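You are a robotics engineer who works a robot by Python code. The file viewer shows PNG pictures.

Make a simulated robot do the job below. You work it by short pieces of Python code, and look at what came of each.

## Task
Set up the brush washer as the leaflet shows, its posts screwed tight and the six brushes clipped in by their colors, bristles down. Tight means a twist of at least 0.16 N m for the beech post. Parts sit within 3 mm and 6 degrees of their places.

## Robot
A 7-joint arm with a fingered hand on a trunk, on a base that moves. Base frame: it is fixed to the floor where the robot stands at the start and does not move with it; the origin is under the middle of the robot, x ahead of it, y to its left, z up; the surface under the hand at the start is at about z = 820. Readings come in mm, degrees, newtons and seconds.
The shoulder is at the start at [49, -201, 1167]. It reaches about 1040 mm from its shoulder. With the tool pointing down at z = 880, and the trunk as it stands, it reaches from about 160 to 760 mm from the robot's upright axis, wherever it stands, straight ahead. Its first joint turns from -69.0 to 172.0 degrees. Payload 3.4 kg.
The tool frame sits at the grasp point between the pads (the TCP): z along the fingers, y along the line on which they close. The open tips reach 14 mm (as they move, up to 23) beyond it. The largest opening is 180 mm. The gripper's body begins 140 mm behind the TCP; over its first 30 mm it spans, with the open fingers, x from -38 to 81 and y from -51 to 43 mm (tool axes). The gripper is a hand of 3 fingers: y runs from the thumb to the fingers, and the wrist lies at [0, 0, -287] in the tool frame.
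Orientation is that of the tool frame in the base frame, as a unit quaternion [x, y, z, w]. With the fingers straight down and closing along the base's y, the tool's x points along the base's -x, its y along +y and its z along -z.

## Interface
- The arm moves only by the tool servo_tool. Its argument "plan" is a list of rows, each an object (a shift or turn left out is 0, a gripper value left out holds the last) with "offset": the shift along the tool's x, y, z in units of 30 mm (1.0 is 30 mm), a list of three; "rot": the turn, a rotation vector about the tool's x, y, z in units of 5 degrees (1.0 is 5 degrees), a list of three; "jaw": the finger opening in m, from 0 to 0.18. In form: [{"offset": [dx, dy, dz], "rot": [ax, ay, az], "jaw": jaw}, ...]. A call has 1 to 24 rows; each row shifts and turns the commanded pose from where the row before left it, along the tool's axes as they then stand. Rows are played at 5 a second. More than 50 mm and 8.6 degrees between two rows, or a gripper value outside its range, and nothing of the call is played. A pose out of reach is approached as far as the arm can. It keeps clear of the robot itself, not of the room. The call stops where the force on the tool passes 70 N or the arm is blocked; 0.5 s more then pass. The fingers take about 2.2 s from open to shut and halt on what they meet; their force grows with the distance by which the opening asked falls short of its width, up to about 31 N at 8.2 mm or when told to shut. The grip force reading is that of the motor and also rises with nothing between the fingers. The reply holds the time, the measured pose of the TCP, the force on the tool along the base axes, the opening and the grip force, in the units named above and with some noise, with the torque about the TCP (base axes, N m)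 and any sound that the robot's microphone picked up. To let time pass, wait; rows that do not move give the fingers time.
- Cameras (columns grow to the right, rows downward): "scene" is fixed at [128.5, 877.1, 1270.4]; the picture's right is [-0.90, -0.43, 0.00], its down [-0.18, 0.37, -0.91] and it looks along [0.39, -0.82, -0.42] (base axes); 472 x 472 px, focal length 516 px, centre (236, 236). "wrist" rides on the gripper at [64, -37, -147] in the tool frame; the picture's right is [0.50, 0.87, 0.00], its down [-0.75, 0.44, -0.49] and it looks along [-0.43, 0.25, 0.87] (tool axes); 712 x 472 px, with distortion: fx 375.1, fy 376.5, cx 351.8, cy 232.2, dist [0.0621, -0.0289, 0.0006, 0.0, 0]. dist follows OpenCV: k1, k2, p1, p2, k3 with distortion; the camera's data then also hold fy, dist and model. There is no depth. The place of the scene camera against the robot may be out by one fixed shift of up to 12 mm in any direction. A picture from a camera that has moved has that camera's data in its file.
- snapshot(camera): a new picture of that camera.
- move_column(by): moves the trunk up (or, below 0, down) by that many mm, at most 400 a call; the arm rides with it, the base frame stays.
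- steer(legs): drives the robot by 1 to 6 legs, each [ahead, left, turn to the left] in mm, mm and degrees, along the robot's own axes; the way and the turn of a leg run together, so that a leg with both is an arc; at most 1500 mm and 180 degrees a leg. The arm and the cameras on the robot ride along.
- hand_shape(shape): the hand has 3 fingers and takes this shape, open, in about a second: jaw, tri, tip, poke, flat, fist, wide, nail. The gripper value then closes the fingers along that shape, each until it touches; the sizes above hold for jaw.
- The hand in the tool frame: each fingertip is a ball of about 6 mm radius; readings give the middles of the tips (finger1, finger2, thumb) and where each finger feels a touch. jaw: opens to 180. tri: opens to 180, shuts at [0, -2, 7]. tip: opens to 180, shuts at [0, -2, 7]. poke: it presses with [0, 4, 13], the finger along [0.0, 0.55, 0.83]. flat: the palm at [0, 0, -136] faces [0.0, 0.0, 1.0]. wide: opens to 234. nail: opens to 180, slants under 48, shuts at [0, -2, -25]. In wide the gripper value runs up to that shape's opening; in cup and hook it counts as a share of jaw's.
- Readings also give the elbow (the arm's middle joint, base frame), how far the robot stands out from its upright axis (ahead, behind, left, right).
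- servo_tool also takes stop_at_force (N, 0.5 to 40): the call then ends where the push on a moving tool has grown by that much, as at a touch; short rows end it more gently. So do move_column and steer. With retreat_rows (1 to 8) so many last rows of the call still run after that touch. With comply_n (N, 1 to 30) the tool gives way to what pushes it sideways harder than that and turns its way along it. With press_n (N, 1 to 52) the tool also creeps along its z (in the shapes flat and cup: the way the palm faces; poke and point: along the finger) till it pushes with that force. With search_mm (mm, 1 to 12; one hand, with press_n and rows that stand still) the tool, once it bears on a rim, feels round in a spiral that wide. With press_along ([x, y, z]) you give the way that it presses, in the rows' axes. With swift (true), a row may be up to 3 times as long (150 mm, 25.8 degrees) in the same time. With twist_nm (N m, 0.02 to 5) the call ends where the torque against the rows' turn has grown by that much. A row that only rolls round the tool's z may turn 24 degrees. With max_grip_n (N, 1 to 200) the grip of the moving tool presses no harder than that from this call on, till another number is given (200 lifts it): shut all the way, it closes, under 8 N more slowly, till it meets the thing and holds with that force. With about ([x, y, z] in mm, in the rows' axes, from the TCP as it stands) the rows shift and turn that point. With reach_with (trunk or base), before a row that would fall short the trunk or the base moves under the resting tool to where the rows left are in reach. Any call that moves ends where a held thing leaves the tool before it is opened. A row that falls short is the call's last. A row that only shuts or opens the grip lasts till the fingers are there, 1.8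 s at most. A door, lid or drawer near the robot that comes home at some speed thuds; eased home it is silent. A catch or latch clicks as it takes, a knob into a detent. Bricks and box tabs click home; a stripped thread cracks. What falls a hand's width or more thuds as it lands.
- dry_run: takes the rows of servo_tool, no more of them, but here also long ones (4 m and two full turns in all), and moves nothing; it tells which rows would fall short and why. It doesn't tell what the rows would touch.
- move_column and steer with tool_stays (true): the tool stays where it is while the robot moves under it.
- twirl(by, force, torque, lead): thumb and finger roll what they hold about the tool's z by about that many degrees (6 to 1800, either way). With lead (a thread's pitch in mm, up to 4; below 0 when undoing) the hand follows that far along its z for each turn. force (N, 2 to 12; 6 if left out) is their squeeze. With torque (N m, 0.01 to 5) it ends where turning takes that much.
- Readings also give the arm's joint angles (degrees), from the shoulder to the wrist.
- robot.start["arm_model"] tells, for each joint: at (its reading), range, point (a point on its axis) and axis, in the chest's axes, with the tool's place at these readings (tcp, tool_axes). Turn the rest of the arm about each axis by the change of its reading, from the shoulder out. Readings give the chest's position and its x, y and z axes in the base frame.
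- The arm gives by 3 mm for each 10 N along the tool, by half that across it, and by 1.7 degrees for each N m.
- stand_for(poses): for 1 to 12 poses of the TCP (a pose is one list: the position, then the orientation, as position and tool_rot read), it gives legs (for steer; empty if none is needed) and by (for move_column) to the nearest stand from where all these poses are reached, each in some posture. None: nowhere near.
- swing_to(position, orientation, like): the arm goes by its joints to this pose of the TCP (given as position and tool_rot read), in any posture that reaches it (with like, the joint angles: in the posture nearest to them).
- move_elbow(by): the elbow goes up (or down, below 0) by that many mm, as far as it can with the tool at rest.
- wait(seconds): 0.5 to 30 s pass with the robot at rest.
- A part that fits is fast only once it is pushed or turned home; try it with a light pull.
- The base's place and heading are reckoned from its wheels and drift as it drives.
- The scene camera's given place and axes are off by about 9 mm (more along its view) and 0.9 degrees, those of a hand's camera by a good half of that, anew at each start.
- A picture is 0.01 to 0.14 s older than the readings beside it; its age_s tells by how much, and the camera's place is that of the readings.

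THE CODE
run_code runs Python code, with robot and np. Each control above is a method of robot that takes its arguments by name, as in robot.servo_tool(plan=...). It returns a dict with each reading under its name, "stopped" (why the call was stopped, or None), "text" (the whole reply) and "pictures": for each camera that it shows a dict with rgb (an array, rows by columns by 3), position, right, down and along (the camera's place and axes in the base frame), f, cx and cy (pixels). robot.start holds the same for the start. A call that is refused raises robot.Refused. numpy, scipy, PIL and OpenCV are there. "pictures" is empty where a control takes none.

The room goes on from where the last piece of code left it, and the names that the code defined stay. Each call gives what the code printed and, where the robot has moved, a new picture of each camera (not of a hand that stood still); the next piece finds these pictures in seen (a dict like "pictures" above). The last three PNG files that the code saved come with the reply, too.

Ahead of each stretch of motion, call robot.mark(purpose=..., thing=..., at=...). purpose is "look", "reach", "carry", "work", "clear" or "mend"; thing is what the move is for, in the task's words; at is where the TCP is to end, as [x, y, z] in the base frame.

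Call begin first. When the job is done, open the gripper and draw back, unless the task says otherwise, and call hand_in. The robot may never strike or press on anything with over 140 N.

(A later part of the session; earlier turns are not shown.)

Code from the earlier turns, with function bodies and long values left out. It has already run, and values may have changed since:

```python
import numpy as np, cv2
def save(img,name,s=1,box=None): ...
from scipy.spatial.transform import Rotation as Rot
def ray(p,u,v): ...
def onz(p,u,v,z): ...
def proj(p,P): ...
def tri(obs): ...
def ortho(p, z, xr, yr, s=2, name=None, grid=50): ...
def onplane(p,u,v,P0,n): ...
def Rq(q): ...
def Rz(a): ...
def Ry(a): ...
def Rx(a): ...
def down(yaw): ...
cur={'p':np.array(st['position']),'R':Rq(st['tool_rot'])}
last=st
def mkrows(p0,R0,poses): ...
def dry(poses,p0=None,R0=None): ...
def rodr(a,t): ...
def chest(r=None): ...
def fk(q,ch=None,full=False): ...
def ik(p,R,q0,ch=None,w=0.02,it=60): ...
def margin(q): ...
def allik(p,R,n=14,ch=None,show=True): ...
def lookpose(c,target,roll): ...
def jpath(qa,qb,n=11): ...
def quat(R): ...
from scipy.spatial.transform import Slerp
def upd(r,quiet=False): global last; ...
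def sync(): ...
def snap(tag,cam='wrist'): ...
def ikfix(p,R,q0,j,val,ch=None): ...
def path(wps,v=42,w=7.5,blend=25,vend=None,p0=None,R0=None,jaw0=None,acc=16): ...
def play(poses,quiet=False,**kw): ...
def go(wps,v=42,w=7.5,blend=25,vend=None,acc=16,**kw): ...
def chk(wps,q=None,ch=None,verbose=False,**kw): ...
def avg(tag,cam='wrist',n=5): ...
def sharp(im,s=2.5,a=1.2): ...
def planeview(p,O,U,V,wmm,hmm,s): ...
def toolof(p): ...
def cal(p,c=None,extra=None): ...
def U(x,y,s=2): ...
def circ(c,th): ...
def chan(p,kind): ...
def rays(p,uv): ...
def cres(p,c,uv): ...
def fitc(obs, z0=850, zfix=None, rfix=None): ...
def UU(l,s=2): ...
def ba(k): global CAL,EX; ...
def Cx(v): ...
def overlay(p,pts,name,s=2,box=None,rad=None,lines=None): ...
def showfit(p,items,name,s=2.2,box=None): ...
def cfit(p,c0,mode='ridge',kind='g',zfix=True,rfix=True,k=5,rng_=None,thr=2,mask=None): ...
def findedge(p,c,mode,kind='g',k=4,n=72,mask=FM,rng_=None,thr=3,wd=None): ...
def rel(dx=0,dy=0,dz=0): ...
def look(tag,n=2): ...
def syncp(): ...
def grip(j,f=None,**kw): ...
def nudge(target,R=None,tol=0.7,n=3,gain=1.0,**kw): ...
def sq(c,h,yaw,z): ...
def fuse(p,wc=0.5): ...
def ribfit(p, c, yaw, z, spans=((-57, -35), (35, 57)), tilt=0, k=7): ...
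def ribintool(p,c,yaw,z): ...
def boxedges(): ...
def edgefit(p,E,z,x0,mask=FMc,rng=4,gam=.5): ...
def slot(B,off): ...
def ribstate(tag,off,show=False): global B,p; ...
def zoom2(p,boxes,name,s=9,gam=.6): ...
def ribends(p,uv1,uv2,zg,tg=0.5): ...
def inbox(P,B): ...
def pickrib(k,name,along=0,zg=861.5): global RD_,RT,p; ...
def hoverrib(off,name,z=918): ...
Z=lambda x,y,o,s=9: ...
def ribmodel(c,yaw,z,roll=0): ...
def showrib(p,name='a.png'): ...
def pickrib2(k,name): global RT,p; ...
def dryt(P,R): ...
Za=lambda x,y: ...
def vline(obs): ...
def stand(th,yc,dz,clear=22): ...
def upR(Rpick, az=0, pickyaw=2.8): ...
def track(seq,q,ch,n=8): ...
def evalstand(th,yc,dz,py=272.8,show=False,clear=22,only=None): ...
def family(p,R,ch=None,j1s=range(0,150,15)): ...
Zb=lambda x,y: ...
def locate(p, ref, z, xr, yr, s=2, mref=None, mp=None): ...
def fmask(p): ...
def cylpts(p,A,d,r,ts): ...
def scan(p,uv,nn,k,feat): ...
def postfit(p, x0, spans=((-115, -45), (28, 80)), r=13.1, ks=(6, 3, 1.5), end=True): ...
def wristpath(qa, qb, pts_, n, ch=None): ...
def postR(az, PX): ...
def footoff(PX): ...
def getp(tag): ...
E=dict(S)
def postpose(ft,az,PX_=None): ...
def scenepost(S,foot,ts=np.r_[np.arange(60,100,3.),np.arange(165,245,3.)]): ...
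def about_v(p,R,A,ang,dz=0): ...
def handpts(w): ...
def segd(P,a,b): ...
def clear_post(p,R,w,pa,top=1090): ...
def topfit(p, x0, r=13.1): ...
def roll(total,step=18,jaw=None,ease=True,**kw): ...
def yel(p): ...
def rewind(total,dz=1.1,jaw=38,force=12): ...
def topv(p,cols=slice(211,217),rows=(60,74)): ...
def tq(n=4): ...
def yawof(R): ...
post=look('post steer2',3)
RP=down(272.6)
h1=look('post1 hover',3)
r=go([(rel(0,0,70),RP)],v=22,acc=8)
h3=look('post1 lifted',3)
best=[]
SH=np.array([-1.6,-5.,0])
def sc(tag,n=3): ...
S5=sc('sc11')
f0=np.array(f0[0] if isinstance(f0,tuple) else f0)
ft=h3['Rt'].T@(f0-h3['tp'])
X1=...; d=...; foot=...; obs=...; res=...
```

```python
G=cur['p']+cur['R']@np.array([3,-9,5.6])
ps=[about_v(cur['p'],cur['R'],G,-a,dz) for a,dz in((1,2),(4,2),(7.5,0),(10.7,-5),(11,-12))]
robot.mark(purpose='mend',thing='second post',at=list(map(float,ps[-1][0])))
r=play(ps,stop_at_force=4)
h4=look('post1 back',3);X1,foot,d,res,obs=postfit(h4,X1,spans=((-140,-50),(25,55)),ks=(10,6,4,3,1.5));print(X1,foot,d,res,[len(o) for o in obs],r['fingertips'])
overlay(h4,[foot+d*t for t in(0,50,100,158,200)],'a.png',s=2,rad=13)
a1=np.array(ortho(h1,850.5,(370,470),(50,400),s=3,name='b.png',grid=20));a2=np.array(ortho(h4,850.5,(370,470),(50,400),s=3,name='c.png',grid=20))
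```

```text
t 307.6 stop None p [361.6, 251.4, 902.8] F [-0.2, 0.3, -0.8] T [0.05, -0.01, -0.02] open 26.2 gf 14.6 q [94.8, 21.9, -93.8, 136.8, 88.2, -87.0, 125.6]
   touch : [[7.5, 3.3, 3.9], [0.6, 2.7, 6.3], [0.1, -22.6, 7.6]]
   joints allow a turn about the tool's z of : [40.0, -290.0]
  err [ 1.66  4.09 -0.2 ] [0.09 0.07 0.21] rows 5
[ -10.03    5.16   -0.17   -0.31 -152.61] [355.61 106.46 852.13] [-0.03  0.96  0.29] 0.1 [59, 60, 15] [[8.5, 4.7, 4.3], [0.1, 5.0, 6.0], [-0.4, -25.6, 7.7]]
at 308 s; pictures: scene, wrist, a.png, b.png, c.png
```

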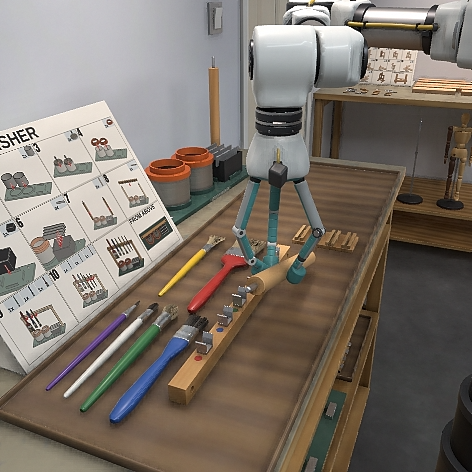

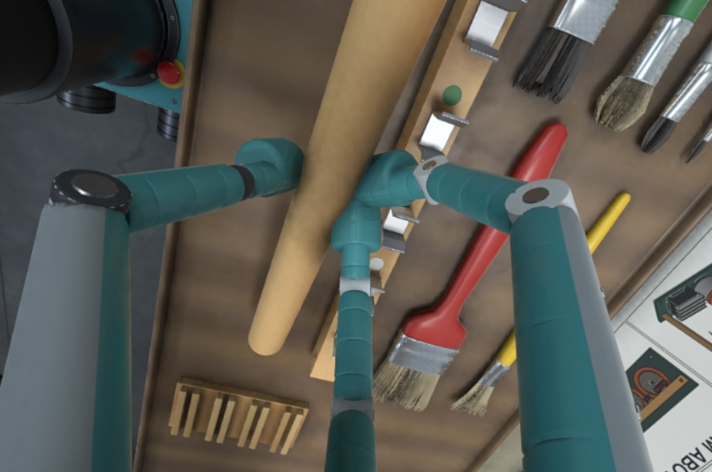

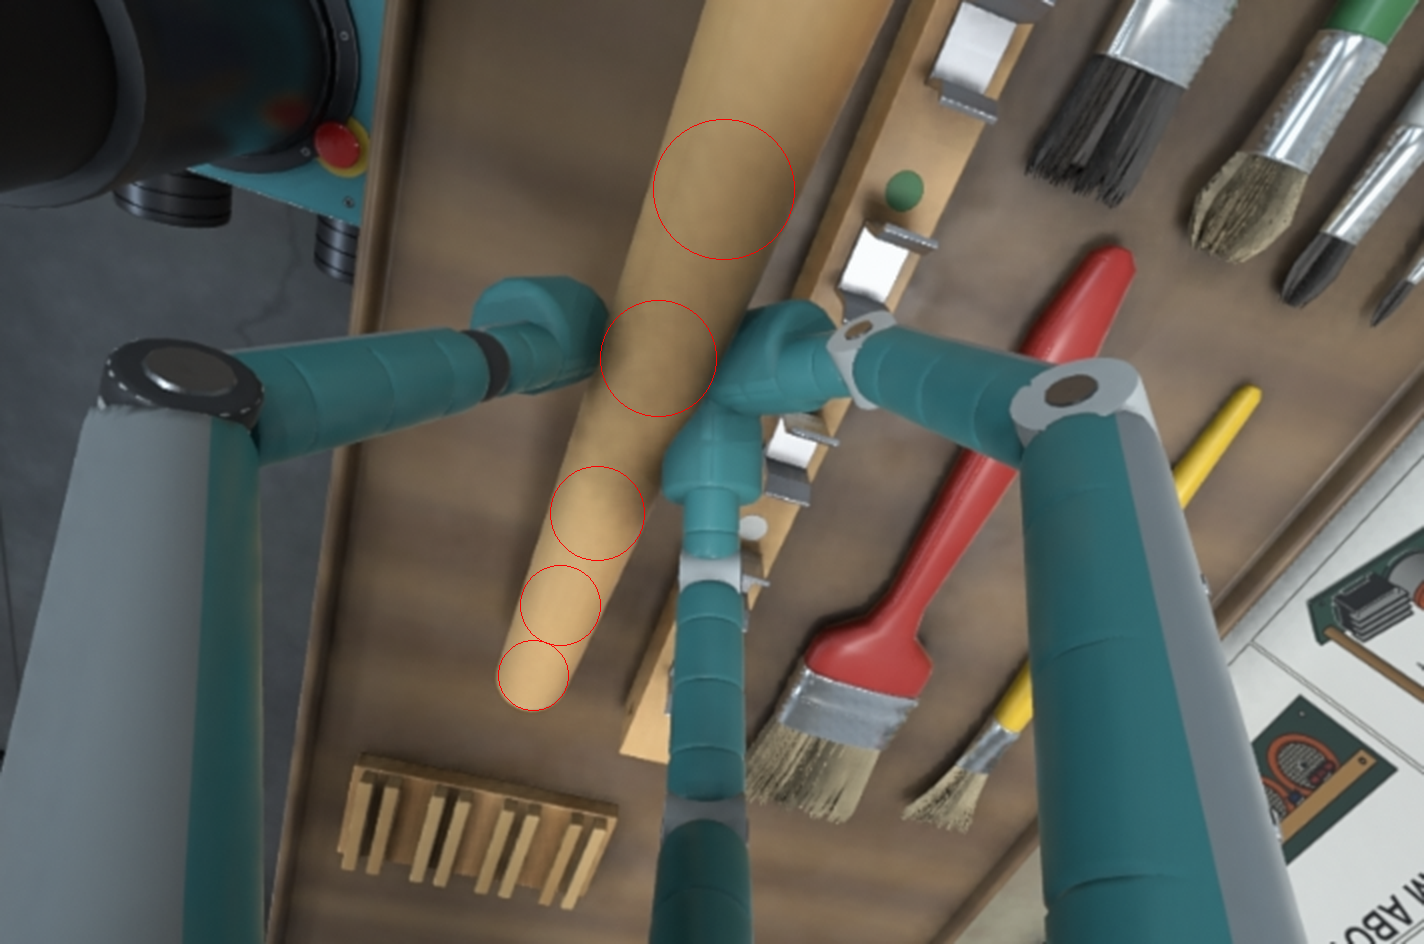

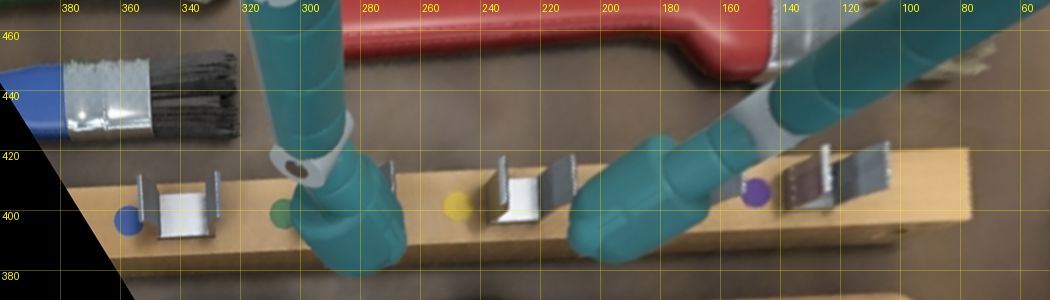

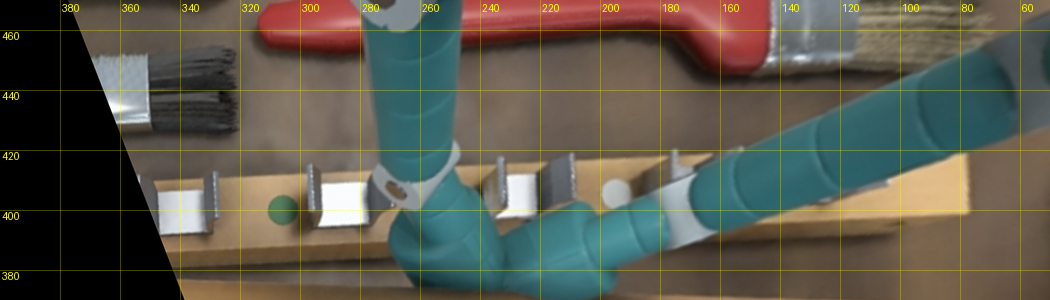

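```python
def dvec(PX): d=np.array([1,PX[2],PX[3]]);return d/np.linalg.norm(d)
def footoff(PX): return np.array([0,PX[0],PX[1]])+PX[4]*dvec(PX)
def postR(az,PX):
    d=dvec(PX);f=np.array([0,0,1.]);f=f-(f@d)*d;f/=np.linalg.norm(f);Tm=np.array([f,np.cross(d,f),d]).T
    return Rz(az)@Tm.T
for az in(5,20,35,50,65):
    P_,R_=postpose([781.6,21.4,836],az,X1);print(az,P_,R_[:,2]);family(P_,R_,j1s=range(60,130,20))
```

```text
5 [777.05  11.08 988.5 ] [ 0.95  0.08 -0.29]
   [  60.   55.  -79.  112.   -9.  -53. -172.] m 0 el [ 279. -297. 1075.]
   [  80.   57. -104.  112.  -11.  -53. -157.] m 15 el [ 299. -303. 1142.]
   [ 100.   54. -129.  111.  -12.  -53. -142.] m 18 el [ 320. -291. 1213.]
20 [779.88  10.26 988.5 ] [ 0.9   0.33 -0.29]
   [  80.   63. -103.  105.  -19.  -27. -155.] m 17 el [ 267. -327. 1151.]
   [ 100.   60. -127.  103.  -31.  -27. -133.] m 20 el [ 287. -319. 1210.]
   [120. -19. 139. 103. -30. -73. -29.] m 4 el [ 398.  112. 1348.]
   [  60.   61.  -60.  103. -147.   28.  -36.] m 17 el [ 256. -323. 1103.]
   [  80.   63.  -84.  105. -157.   27.  -16.] m 7 el [ 271. -327. 1161.]
35 [782.82  10.19 988.5 ] [ 0.78  0.55 -0.29]
   [ 60.  64. -75. 103.  23.  -9. 151.] m 21 el [ 243. -330. 1102.]
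   [120.  -5. 144.  90. -49. -77. -33.] m 3 el [ 415.   24. 1353.]
   [  60.   63.  -71.   89.  -56.    9. -131.] m 41 el [ 249. -326. 1101.]
   [ 120.   53. -141.  107.  135.   18.   67.] m 6 el [ 303. -294. 1292.]
50 [785.68  10.89 988.5 ] [ 0.61  0.73 -0.29]
   [ 60.  60. -57.  95. 115. -28.  57.] m 49 el [ 262. -318. 1100.]
   [ 80.  62. -83.  92. 138. -22.  42.] m 26 el [ 275. -324. 1160.]
   [ 100.  -14.  112.   77.  -33. -101.  -13.] m 9 el [ 437.   71. 1235.]
   [  60.   59.  -69.   78.  -29.   29. -164.] m 8 el [ 267. -311. 1089.]
   [  80.   62. -100.   85.    6.   22.  172.] m 0 el [ 276. -322. 1150.]
   [ 100.   60. -127.   92.   41.   21.  145.] m 20 el [ 290. -316. 1210.]
65 [788.26  12.3  988.5 ] [ 0.4   0.87 -0.29]
   [ 60.  49. -44.  74. 125. -56.  36.] m 39 el [ 306. -274. 1076.]
   [ 80.  54. -78.  69. 152. -49.  22.] m 12 el [ 319. -288. 1152.]
   [  60.   47.  -57.   56.  -37.   59. -168.] m 4 el [ 314. -261. 1064.]
   [ 100.   50. -135.   69.   29.   49.  158.] m 12 el [ 336. -275. 1212.]
at 308 s; pictures: none, as the robot has not moved
```

```python
PR=np.array([774.,-349.2]);PL=np.array([781.6,21.4]);J1=np.array([733.,-49]);J2=np.array([732.,-156])
LO=np.array([609.,100,822]);LU=np.array([-.048,.999,0]);LV=np.array([.555,.027,.831]);LV/=np.linalg.norm(LV)
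def room(P,rad,posts=(PR,),bar=False):
    P=np.atleast_2d(P);out={}
    a=np.clip((P-LO)@LU,0,425);b=np.clip((P-LO)@LV,0,312);out['leaf']=(np.linalg.norm(P-LO-a[:,None]*LU-b[:,None]*LV,axis=1)-rad).min()
    out['wall']=((866-(P[:,1]-21)*.048)-P[:,0]-rad).min()
    dj=[]
    for J in(J1,J2): dj.append((np.hypot(np.maximum(np.linalg.norm(P[:,:2]-J,axis=1)-52,0),np.maximum(P[:,2]-924,0))-rad).min())
    dj.append((np.linalg.norm(np.maximum(np.abs(P-[729,-271.6,860])-[55,60,39],0),axis=1)-rad).min());out['jars']=min(dj)
    out['post']=min([(segd(P,np.r_[q,830],np.r_[q,1105])-13-rad).min() for q in posts]+[999])
    out['z']=(P[:,2]-rad).min()
    return out
def sweep(PS,w,obj=None,posts=(PR,),show=False):
    res=[]
    for x in PS:
        P,R=x[0],x[1];ww=x[2] if len(x)>2 and x[2] is not None and x[2]>0 else w
        H=handpts(ww)
        if obj is not None: H=np.vstack([H,obj])
        o=room(P+H[:,:3]@R.T,H[:,3],posts);res.append(o)
        if show: print(P.round(),{k:round(v) for k,v in o.items()})
    print({k:round(min(o[k] for o in res)) for k in res[0]})
objP=np.array([np.r_[footoff(X1)+dvec(X1)*t,13] for t in np.arange(10,290,15)])
AZ=58
Pa,Ra=postpose(np.r_[PL,945],AZ,X1);Pb,Rb=postpose(np.r_[PL,856],AZ,X1)
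sl=Slerp([0,1],Rot.from_matrix([cur['R'],Ra]))
wps=[([375,240,975],sl(.08).as_matrix()),([560,90,1085],sl(.6).as_matrix()),(Pa+[-25,-5,6],sl(.98).as_matrix()),(Pa,Ra),(Pb,Rb)]
PS=path(wps,v=36,w=6,blend=25,acc=10,vend=5);print(len(PS));sweep(PS,26,objP,show=True);chk(wps);dry(PS[1::2]+[PS[-1]])
```

```text
22
[362. 246. 913.] {'leaf': 232, 'wall': 441, 'jars': 346, 'post': 597, 'z': 851}
[366. 244. 932.] {'leaf': 236, 'wall': 437, 'jars': 343, 'post': 595, 'z': 867}
[373. 241. 960.] {'leaf': 244, 'wall': 431, 'jars': 338, 'post': 591, 'z': 889}
[390. 228. 983.] {'leaf': 237, 'wall': 415, 'jars': 321, 'post': 575, 'z': 903}
[415. 208. 999.] {'leaf': 219, 'wall': 392, 'jars': 296, 'post': 550, 'z': 908}
[ 440.  187. 1014.] {'leaf': 201, 'wall': 370, 'jars': 270, 'post': 526, 'z': 912}
[ 465.  167. 1028.] {'leaf': 185, 'wall': 347, 'jars': 244, 'post': 502, 'z': 917}
[ 490.  147. 1043.] {'leaf': 171, 'wall': 326, 'jars': 217, 'post': 467, 'z': 923}
[ 515.  127. 1058.] {'leaf': 158, 'wall': 304, 'jars': 191, 'post': 432, 'z': 930}
[ 540.  106. 1073.] {'leaf': 147, 'wall': 283, 'jars': 166, 'post': 398, 'z': 938}
[ 567.   88. 1084.] {'leaf': 132, 'wall': 259, 'jars': 138, 'post': 364, 'z': 943}
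[ 599.   74. 1089.] {'leaf': 111, 'wall': 231, 'jars': 108, 'post': 329, 'z': 943}
[ 632.   60. 1092.] {'leaf': 93, 'wall': 202, 'jars': 78, 'post': 294, 'z': 942}
[ 665.   47. 1095.] {'leaf': 80, 'wall': 172, 'jars': 51, 'post': 259, 'z': 942}
[ 697.   33. 1098.] {'leaf': 73, 'wall': 141, 'jars': 31, 'post': 225, 'z': 943}
[ 730.   20. 1101.] {'leaf': 73, 'wall': 109, 'jars': 24, 'post': 191, 'z': 945}
[ 763.   10. 1101.] {'leaf': 76, 'wall': 77, 'jars': 25, 'post': 159, 'z': 946}
[ 784.   11. 1085.] {'leaf': 74, 'wall': 56, 'jars': 23, 'post': 138, 'z': 930}
[ 787.   12. 1053.] {'leaf': 71, 'wall': 53, 'jars': 21, 'post': 128, 'z': 897}
[ 787.   12. 1028.] {'leaf': 73, 'wall': 53, 'jars': 21, 'post': 126, 'z': 873}
[ 787.   12. 1013.] {'leaf': 74, 'wall': 53, 'jars': 21, 'post': 126, 'z': 858}
[ 787.   12. 1008.] {'leaf': 74, 'wall': 53, 'jars': 21, 'post': 126, 'z': 853}
{'leaf': 71, 'wall': 53, 'jars': 21, 'post': 126, 'z': 851}
chk worst 0.0 margin 2.8 end q [ 58.76  54.85 -46.84  85.3  120.56 -44.23  46.77]
every row is in reach
fingertips at the last pose, as now bent (base frame): [[796.0, 17.0, 1016.0], [795.0, 17.0, 1006.0], [769.0, 36.0, 1011.0]]
at 308 s; pictures: scene, wrist
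```

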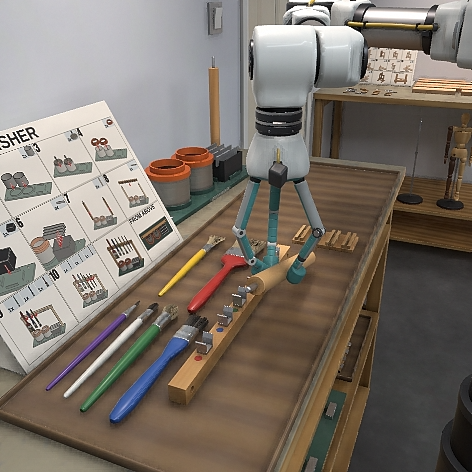

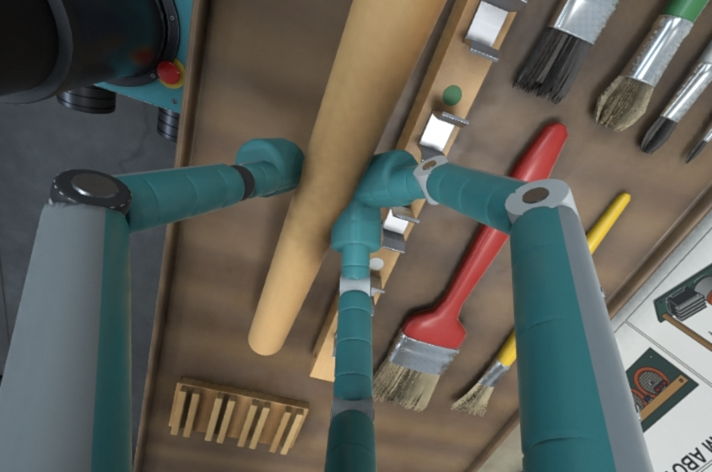

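```python
Pb,Rb=postpose(np.r_[PL,925],AZ,X1)
wps=[([385,232,1020],sl(.2).as_matrix()),([560,90,1095],sl(.65).as_matrix()),(Pa+[-25,-5,6],sl(.98).as_matrix()),(Pa,Ra),(Pb,Rb)]
PS=path(wps,v=36,w=6,blend=30,acc=10,vend=5);sweep(PS,26,objP);dry(PS)
robot.mark(purpose='carry',thing='second post',at=list(map(float,Pb)))
r=play(PS);print(r['fingertips'])
h5=look('post1 over',4);X1,foot,d,res,obs=postfit(h5,X1,spans=((-140,-50),(25,55)),ks=(10,6,4,3,1.5));print(X1,foot,d,res,[len(o) for o in obs])
overlay(h5,[foot+d*t for t in(0,50,100,158,200)],'a.png',s=2,rad=13)
ortho(h5,830,(720,840),(-40,80),s=8,name='b.png',grid=10)
```

```text
{'leaf': 71, 'wall': 53, 'jars': 22, 'post': 134, 'z': 850}
every row is in reach
fingertips at the last pose, as now bent (base frame): [[796.0, 17.0, 1084.0], [795.0, 17.0, 1075.0], [769.0, 36.0, 1080.0]]
t 313.1 stop None p [787.6, 14.5, 1076.1] F [0.1, 0.4, -0.4] T [0.01, -0.04, 0.01] open 27.1 gf 14.5 q [73.5, 59.5, -59.9, 90.2, 123.8, -40.6, 53.8]
   touch : [[9.5, 0.7, 4.2], [0.9, 0.8, 6.0], [-0.1, -24.1, 6.1]]
   joints allow a turn about the tool's z of : [140.0, -230.0]
  err [ 0.5   2.94 -1.4 ] [-0.22 -0.17 -0.17] rows 21
[[10.3, 4.3, 4.2], [0.9, 4.4, 5.7], [0.2, -26.0, 5.6]]
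[ -10.72    6.02   -0.18   -0.27 -157.99] [779.47  18.85 918.32] [0.01 0.04 1.  ] 0.14 [58, 60, 15]
at 313 s; pictures: scene, wrist, a.png, b.png
```

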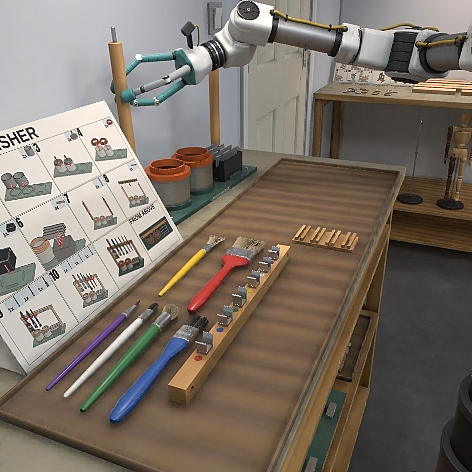

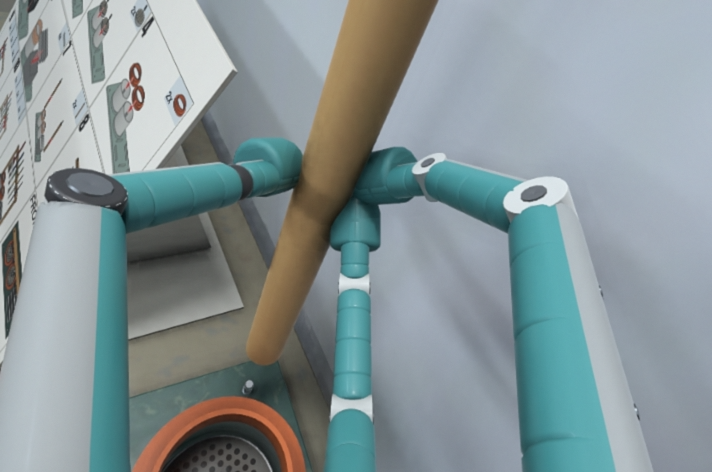

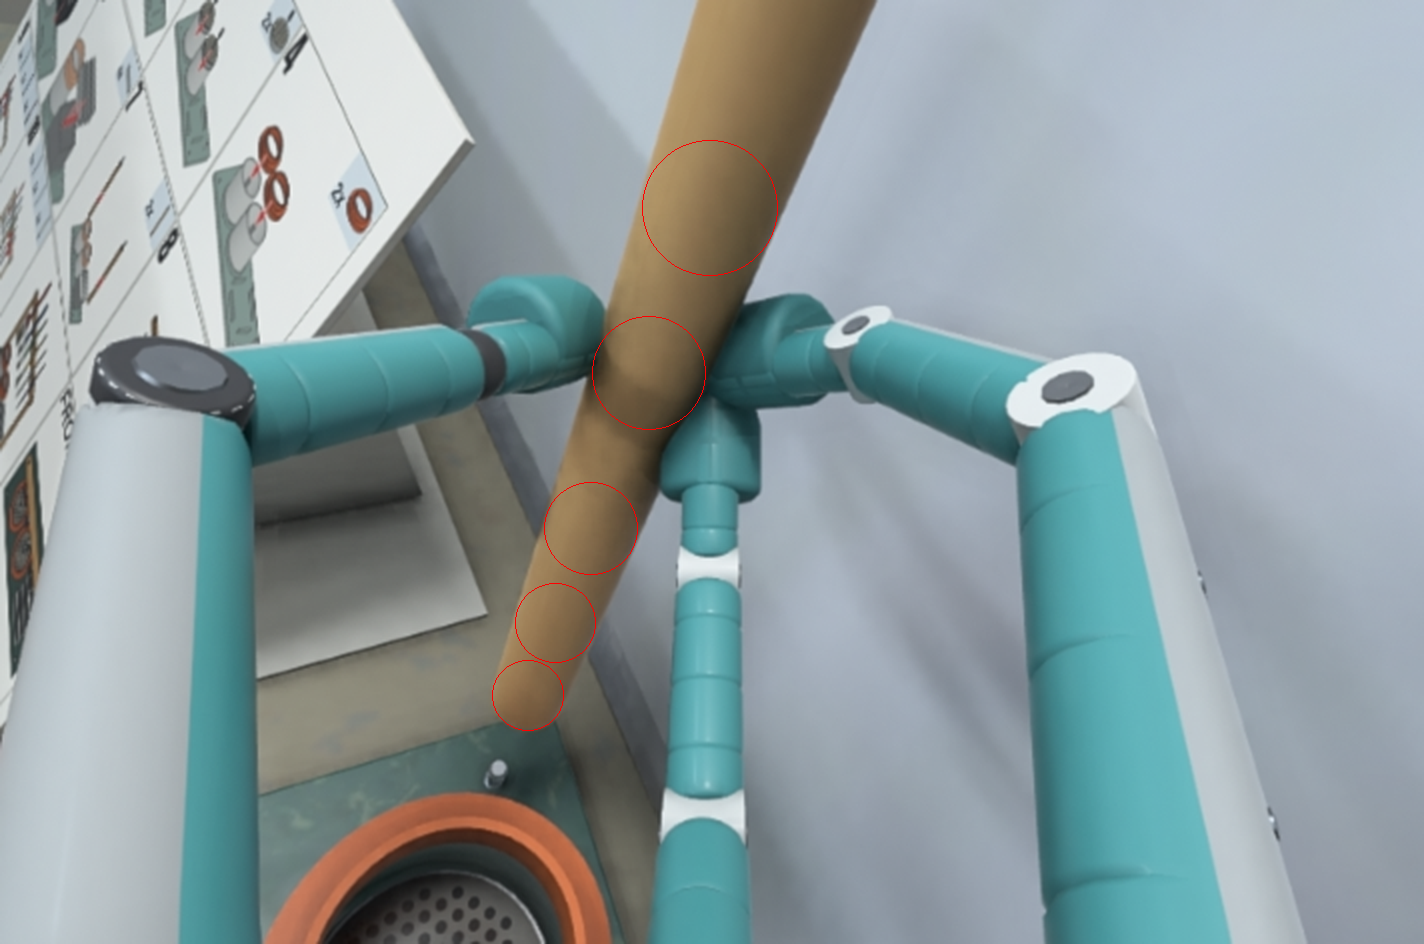

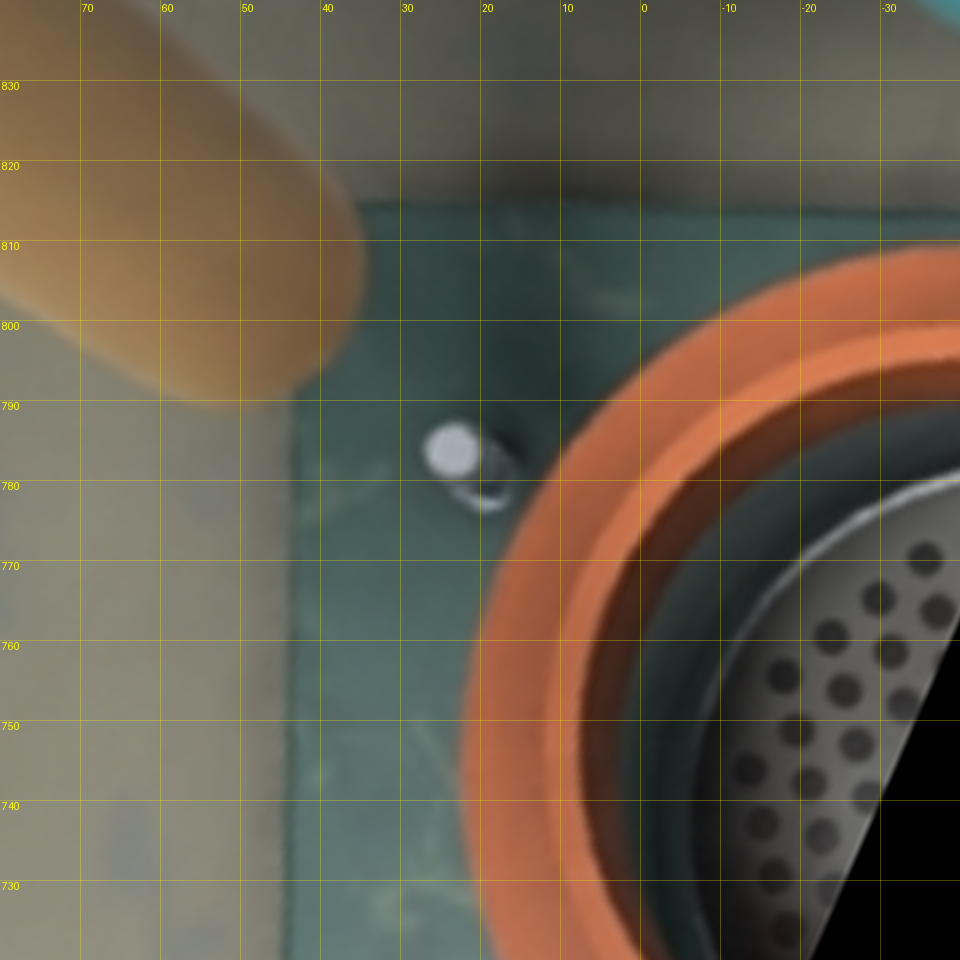

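```python
uv=proj(h5,[783.7,23.5,830]);print(uv,tri([(h5,uv[0],uv[1]),(post,446.8,97.8)]),onz(h5,uv[0],uv[1],842),onz(post,446.8,97.8,842))
S6=sc('sc12',4)
def scenepost2(S,foot,d,ts):
    feat=S['rgb'].astype(float);a_,b_,C=cylpts(S,foot,d,13.1,ts)
    ua,ub=proj(S,a_),proj(S,b_);nn=np.tile([1.,0],(len(ts),1))
    e1,o1=scan(S,ua,nn,4,feat);e2,o2=scan(S,ub,nn,4,feat);k=((C-S['position'])@S['along'])/S['f']
    return np.c_[ts,(e1-ua)[:,0]*k*np.where(o1,1,np.nan),(e2-ub)[:,0]*k*np.where(o2,1,np.nan)]
print(scenepost2(S6,foot,d,np.arange(10,256,10.)))
overlay(S6,[foot+d*t for t in(0,158,259,287)]+[np.r_[PR,1087]],'a.png',s=6,box=(80,10,240,220))
E2=dict(S6);E2['rgb']=E['rgb'];u,v=proj(S6,np.r_[PL,843]);overlay(E2,[np.r_[PL,843]],'b.png',s=20,box=(int(u)-15,int(v)-15,int(u)+15,int(v)+15))
```

```text
[248.93 383.35] (array([782.83,  21.51, 838.  ]), [1.04, 1.04]) [780.85  19.98 842.  ] [782.66  21.6  842.  ]
[[ 10.      nan    nan]
 [ 20.     8.03  -2.75]
 [ 30.     4.21    nan]
 [ 40.    -0.42    nan]
 [ 50.    -3.97    nan]
 [ 60.      nan    nan]
 [ 70.     2.9    6.62]
 [ 80.     2.47   6.39]
 [ 90.     2.46   7.8 ]
 [100.     2.86   3.68]
 [110.     2.44   0.41]
 [120.     3.04  -4.66]
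 [130.     3.02    nan]
 [140.     2.61   3.21]
 [150.      nan   3.4 ]
 [160.      nan   0.6 ]
 [170.      nan  -0.4 ]
 [180.     3.75  -4.54]
 [190.     3.53  -0.39]
 [200.     4.3    3.91]
 [210.     4.08   3.7 ]
 [220.     3.87   3.87]
 [230.     3.47   4.43]
 [240.     3.45   4.41]
 [250.     4.01   4.2 ]]
at 313 s; pictures: a.png, b.png
```

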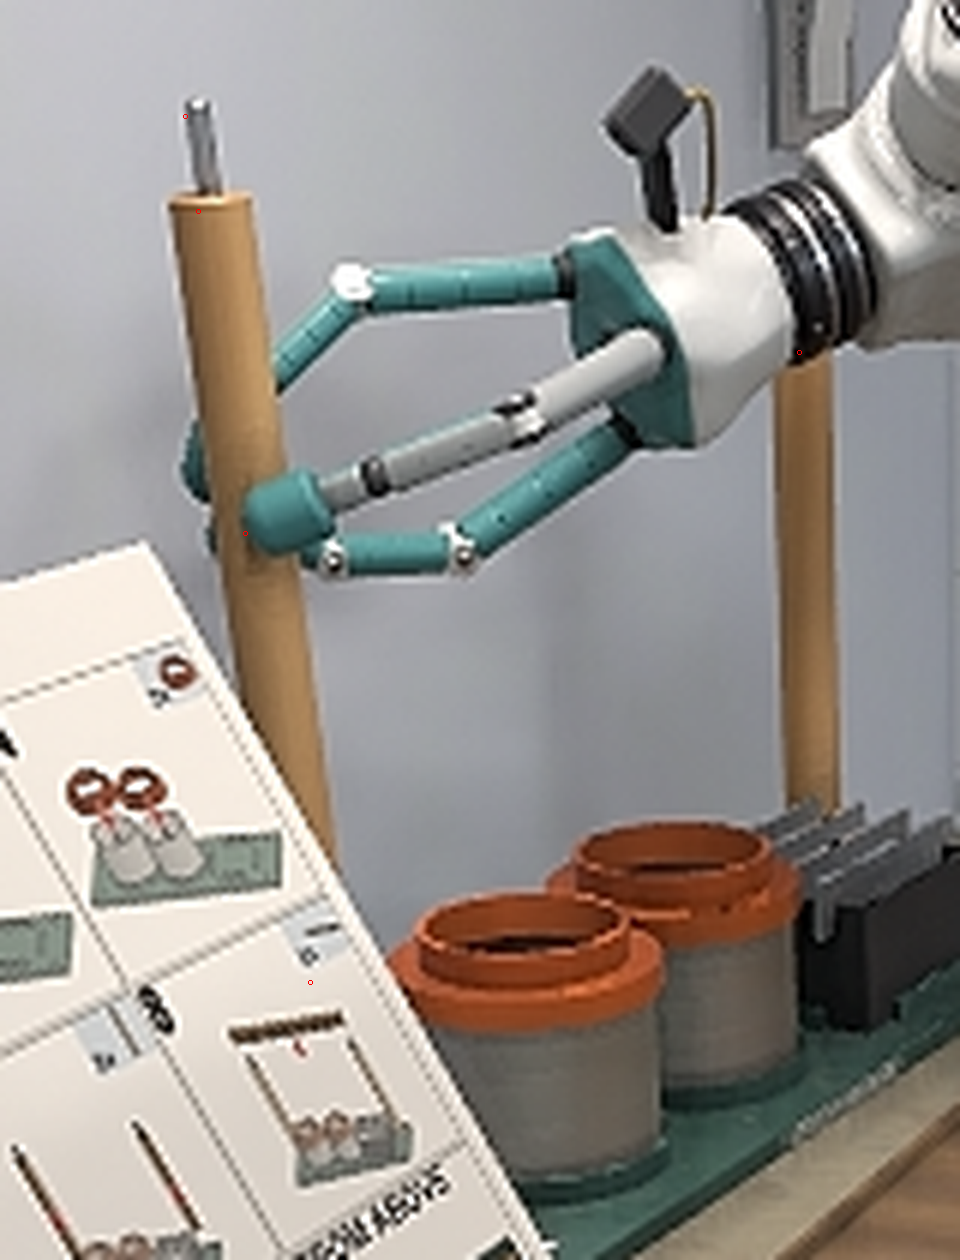

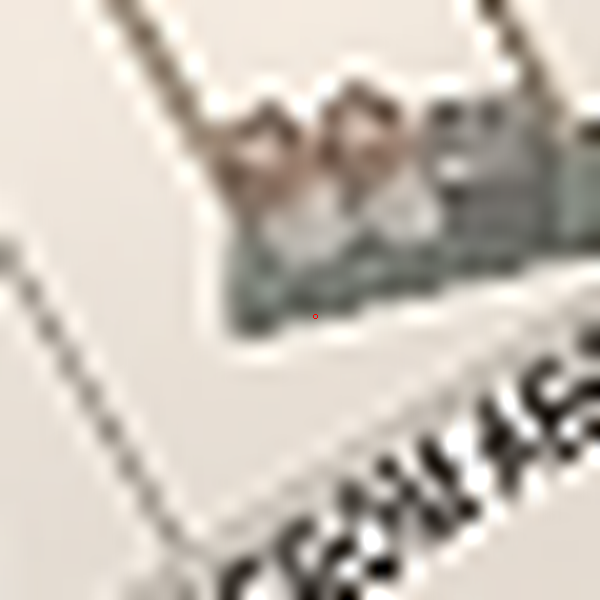

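```python
X5=X1.copy();STL=np.array([781.3,20.6])
Pb,Rb=postpose(np.r_[STL,851],AZ,X5);eo=h5['tp']-cur['p'];print(eo)
Pb=Pb-eo*[1,1,.5]
robot.mark(purpose='carry',thing='second post',at=list(map(float,Pb)))
r=go([(Pb+[0,0,40],Rb),(Pb,Rb)],v=20,acc=8,blend=10,vend=4,stop_at_force=4)
h6=look('post1 hover2',4);X1,foot,d,res,obs=postfit(h6,X1,spans=((-140,-50),(25,55)),ks=(4,3,1.5));print(X1,foot,d,res,[len(o) for o in obs])
ortho(h6,830,(740,840),(-20,80),s=9,name='b.png',grid=10)
print(scenepost2(sc('sc13'),foot,d,np.arange(200,256,10.)))
```

```text
[-0.36  2.54 -1.23]
t 316.4 stop None p [787.6, 9.6, 1010.7] F [-0.6, -0.6, -0.4] T [-0.02, -0.01, -0.01] open 27.0 gf 15.3 q [65.8, 58.1, -57.4, 86.5, 129.9, -38.8, 42.3]
   touch : [[9.3, 1.1, 4.5], [1.7, 2.4, 6.0], [-0.2, -22.5, 6.0]]
   joints allow a turn about the tool's z of : [150.0, -220.0]
  err [0.34 2.47 1.38] [-0.3  -0.07 -0.12] rows 6
[ -10.57    6.34   -0.18   -0.28 -165.1 ] [783.63  21.32 845.56] [-0.01 -0.01  1.  ] 0.2 [59, 60, 6]
[[200.     1.62  -0.81]
 [210.     4.44   2.42]
 [220.     4.42   1.81]
 [230.     2.     2.4 ]
 [240.     1.39   1.79]
 [250.     1.78   2.38]]
at 316 s; pictures: scene, wrist, b.png
```

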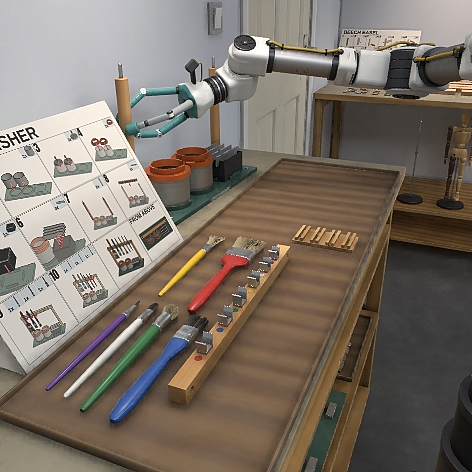

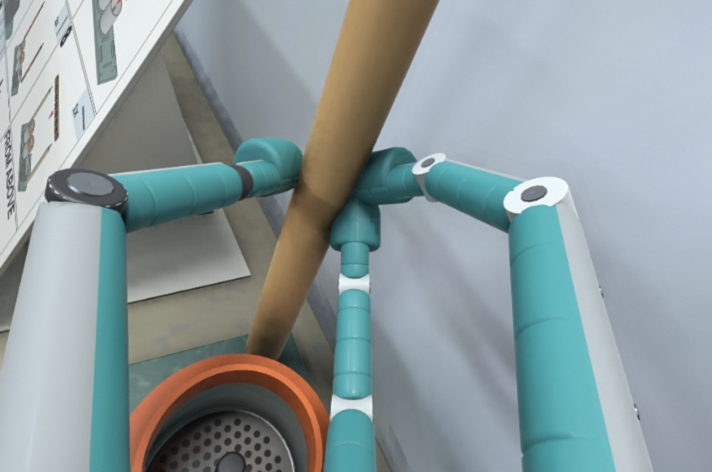

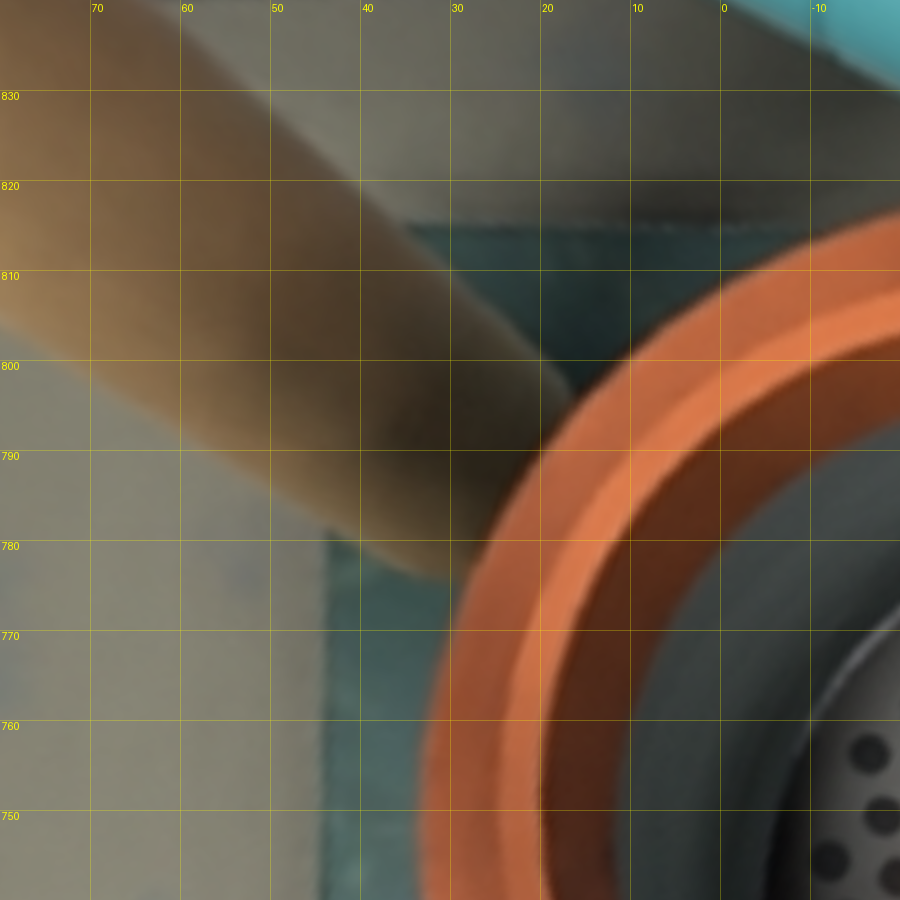

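```python
ft=h6['tp']+h6['Rt']@footoff(X5);print(ft,foot+d*7)
c=np.array([781.6,20.9])-(ft[:2]+(foot+d*7)[:2])/2;print(c)
robot.mark(purpose='carry',thing='second post',at=list(map(float,rel(c[0],c[1],-18))))
ps=[(rel(c[0]*min(1,k/2),c[1]*min(1,k/2),-1.8*k),cur['R']) for k in range(1,13)]
r=play(ps,stop_at_force=2.5);print(r['fingertips'])
h7=look('post1 on',4);X1,foot,d,res,obs=postfit(h7,X5,spans=((-120,-50),(25,55)),ks=(4,3,1.5));print(X1,foot,d,res,[len(o) for o in obs]);print(h7['tp']+h7['Rt']@footoff(X5))
```

```text
[781.94  19.4  852.76] [783.56  21.29 852.56]
[-1.15  0.55]
t 319.6 stop stopped in row 12: the force on the tool changed by as much as was asked; the commanded pose now lies on the row's line, as far along as the tool got p [786.0, 11.1, 990.3] F [1.6, -1.8, 0.2] T [-0.02, 0.08, -0.03] open 27.3 gf 14.9 q [63.4, 57.4, -56.5, 85.7, 130.3, -38.5, 40.0]
   touch : [[9.8, 1.9, 4.9], [1.0, 3.2, 6.2], [-0.3, -23.4, 6.8]]
   joints allow a turn about the tool's z of : [150.0, -220.0]
   stopped in row 12 : the force on the tool changed by as much as was asked; the commanded pose now lies on the row's line, as far along as the tool got
STOPPED stopped in row 12: the force on the tool changed by as much as was asked; the commanded pose now lies on the row's line, as far along as the tool got
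[[9.8, 4.6, 3.8], [1.4, 5.4, 6.1], [0.2, -26.0, 5.6]]
[ -10.17    6.42   -0.18   -0.29 -171.24] [783.89  24.31 819.43] [-0.01 -0.02  1.  ] 0.19 [48, 50, 5]
[781.32  20.99 832.84]
at 320 s; pictures: scene, wrist
```

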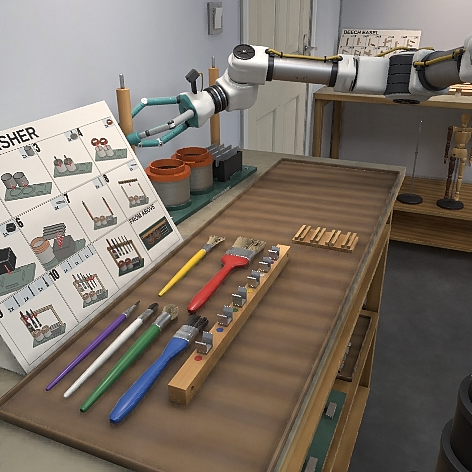

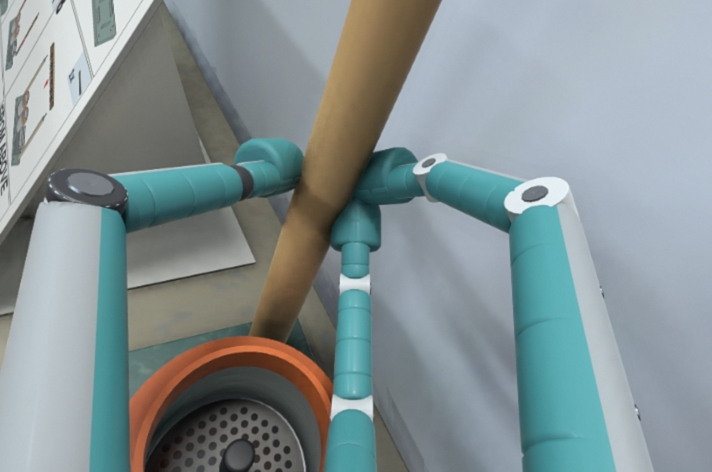

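```python
A=cur['p']+cur['R']@np.array([0,-10.4,6.2])
ps=[about_v(cur['p'],cur['R'],A,-a,-.3*min(1,a/6)) for a in(2,6,10,13)]
robot.mark(purpose='work',thing='second post',at=list(map(float,ps[-1][0])))
r=play(ps,stop_at_force=10)
S7=sc('sc14');overlay(S7,[np.r_[PL,z] for z in(1092,1120)]+[np.r_[PR,1087]],'a.png',s=6,box=(80,40,240,180))
print(scenepost2(S7,np.r_[PL,833],np.array([0,0,1.]),np.arange(200,256,10.)))
```

```text
t 320.9 stop None p [784.2, 10.2, 990.0] F [1.6, -0.5, 1.3] T [0.0, 0.01, 0.02] open 27.3 gf 14.8 q [73.1, 64.6, -78.4, 102.3, 108.1, -11.2, 70.8]
   touch : [[8.6, 2.4, 3.7], [0.7, 2.9, 6.4], [0.5, -23.2, 6.0]]
   joints allow a turn about the tool's z of : [140.0, -250.0]
  err [0.79 0.   0.  ] [0.3  0.06 0.25] rows 4
[[200.      nan  -3.46]
 [210.     7.49   3.65]
 [220.     2.82   3.23]
 [230.     3.62   4.02]
 [240.     3.     3.4 ]
 [250.     3.78   4.18]]
at 321 s; pictures: scene, wrist, a.png
```

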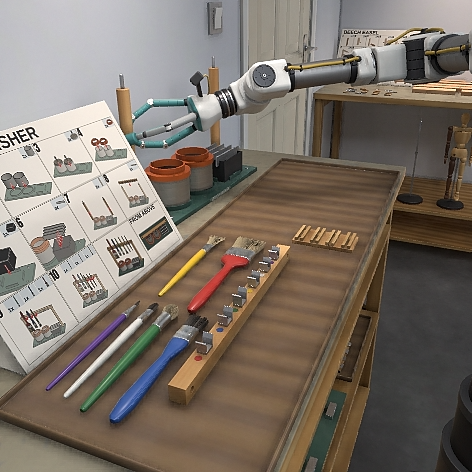

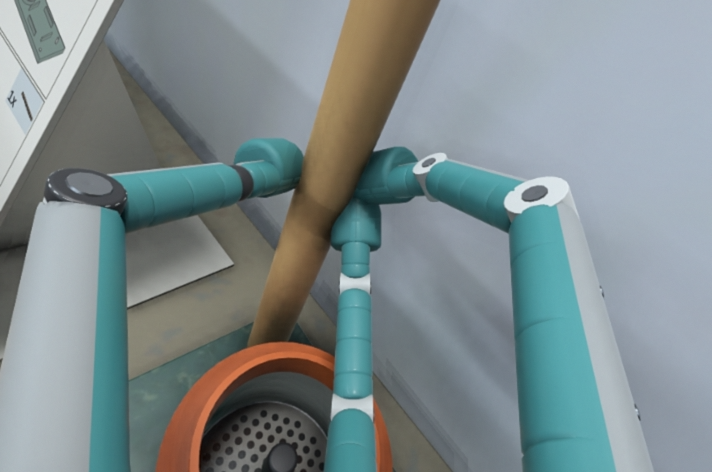

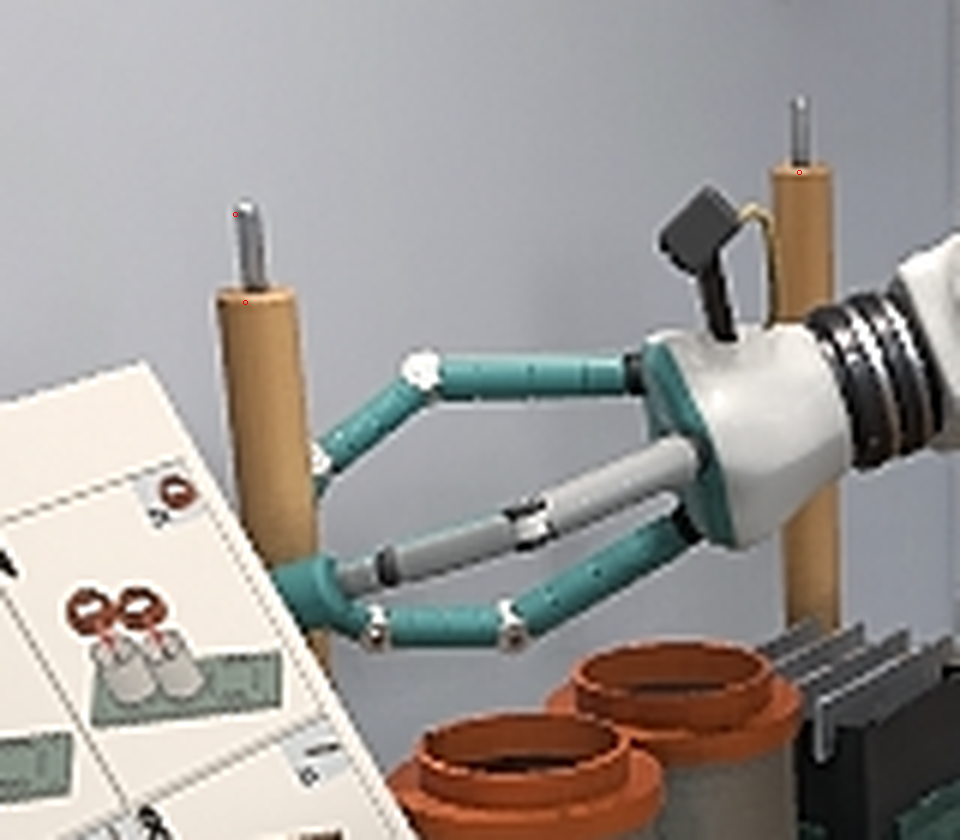

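```python
qa=np.array(last['joint angles']);YS=98.
qb,e=ikfix(np.r_[PL,1122]+[-14,-20,0],down(YS-12),[105,32,-80,48,85,-104,-150],0,105);print(qb,e)
P0=cur['p'];z0=cur['R'][:,2]
poly=[P0-z0*32,P0-z0*55+[0,0,25],[730,-45,1085],[748,-25,1122],np.r_[PL,1122]+[-14,-20,0]]
ps,qs=wristpath(qa,qb,poly,14)
wps=[(P0-z0*25,cur['R'],56)]+[(P,R,56 if i<5 else 46) for i,(P,R) in enumerate(ps[:-1])]+[(ps[-1][0],down(YS-12),46),(np.r_[PL,1112],down(YS-3),46),(np.r_[PL,1098],down(YS),46)]
cur['jaw']=56
PS=path(wps,v=30,w=7.8,blend=10,acc=16)
print(len(PS),[round(clear_post(P,R,j,PL,1093)) for P,R,j in PS]);sweep(PS,46)
dry(PS[1::2]+[PS[-1]]);chk(wps)
```

```text
[ 105.     17.16  -73.26   44.54   83.09 -111.65 -145.96] 4.649123889313515e-13
36 [9, 15, 14, 14, 13, 13, 13, 15, 18, 21, 24, 28, 32, 37, 41, 43, 41, 40, 39, 38, 37, 35, 32, 30, 28, 26, 24, 24, 23, 22, 21, 19, 17, 13, 14, 11]
{'leaf': 56, 'wall': 6, 'jars': 13, 'post': 181, 'z': 937}
every row is in reach
fingertips at the last pose, as now bent (base frame): [[779.0, 11.0, 1094.0], [776.0, 20.0, 1092.0], [807.0, 26.0, 1092.0]]
chk worst 0.0 margin 10.2 end q [ 108.82   13.4   -90.08   38.21   96.39 -103.56 -160.03]
at 321 s; pictures: scene, wrist
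```

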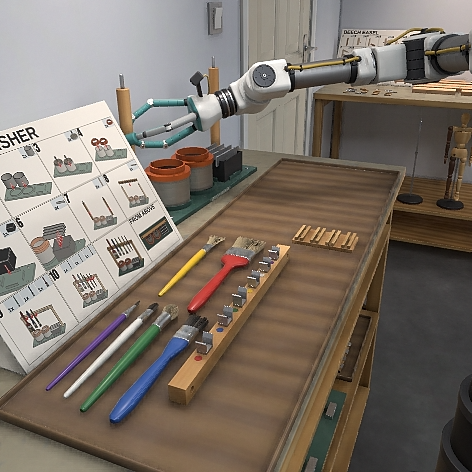

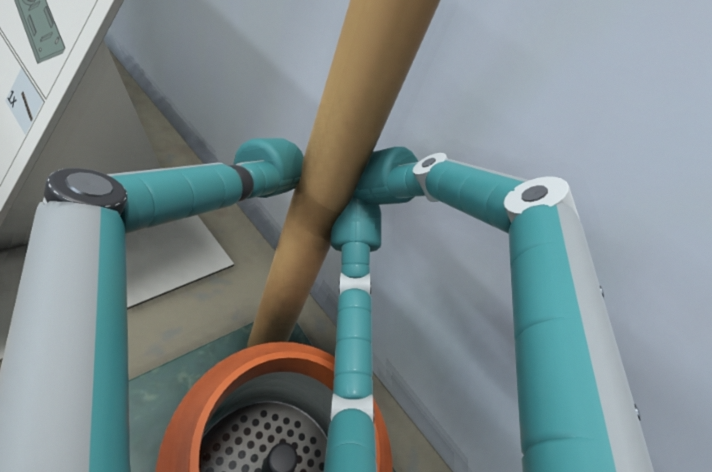

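```python
poly=[P0-z0*40,P0-z0*68+[0,0,25],[722,-52,1085],[746,-28,1122],np.r_[PL,1122]+[-16,-20,0]]
ps,qs=wristpath(qa,qb,poly,14)
wps=[(P0-z0*28,cur['R'],56)]+[(P,R,56 if i<5 else 44) for i,(P,R) in enumerate(ps[:-1])]+[(ps[-1][0],down(YS-12),44),(np.r_[PL,1112]+[-5,-3,0],down(YS),44)]
PS=path(wps,v=30,w=7.9,blend=10,acc=16)
print(len(PS),[round(clear_post(P,R,j,PL,1093)) for P,R,j in PS]);sweep(PS,44)
robot.mark(purpose='reach',thing='second post',at=list(map(float,PS[-1][0])))
r=grip(56)
S8=sc('sc15');print(scenepost2(S8,np.r_[PL,833],np.array([0,0,1.]),np.arange(220,256,10.)))
o=scenepost2(S8,np.r_[PL,833],np.array([0,0,1.]),np.arange(220,256,10.))
if abs(np.nanmedian(o[:,1:])-3.5)<3.5:
    r=play(PS)
    h8=look('top L',3);x,xt,res,M=topfit(h8,np.r_[PL,1092.5]);print(x,xt,res)
```

```text
36 [9, 18, 19, 21, 21, 22, 23, 25, 28, 31, 35, 39, 43, 47, 52, 54, 52, 51, 50, 48, 46, 43, 40, 37, 35, 32, 29, 28, 26, 24, 22, 21, 18, 10, 10, 12]
{'leaf': 65, 'wall': 11, 'jars': 13, 'post': 182, 'z': 937}
t 323.2 stop None p [785.5, 10.3, 989.1] F [0.2, -0.2, 0.0] T [0.0, -0.02, 0.0] open 56.5 gf 0.0 q [73.3, 64.5, -78.9, 102.4, 107.6, -10.9, 71.3]
   mean force : [0.44, -0.42, 0.31]
   joints allow a turn about the tool's z of : [140.0, -250.0]
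  err [ 2.09  0.1  -0.9 ] [0.3  0.06 0.25] rows 1
  tips [[30.5, 16.9, 6.7], [-30.0, 18.4, 6.5], [0.0, -35.5, 7.1]]
[[220.     6.45   3.23]
 [230.     3.62   4.02]
 [240.     2.8    3.4 ]
 [250.     3.58   4.18]]
t 331.8 stop None p [777.3, 18.9, 1112.3] F [0.1, -0.1, 0.7] T [0.03, -0.02, -0.03] open 44.2 gf 0.0 q [106.5, 15.3, -80.6, 42.8, 89.0, -107.7, -157.1]
   joints allow a turn about the tool's z of : [330.0, -10.0]
  err [0.7 0.5 0.3] [ 0.   0.  -0.3] rows 36
[ 780.62   23.18 1085.76] [-3.96 -3.15 26.38] 0.65
at 332 s; pictures: scene, wrist
```

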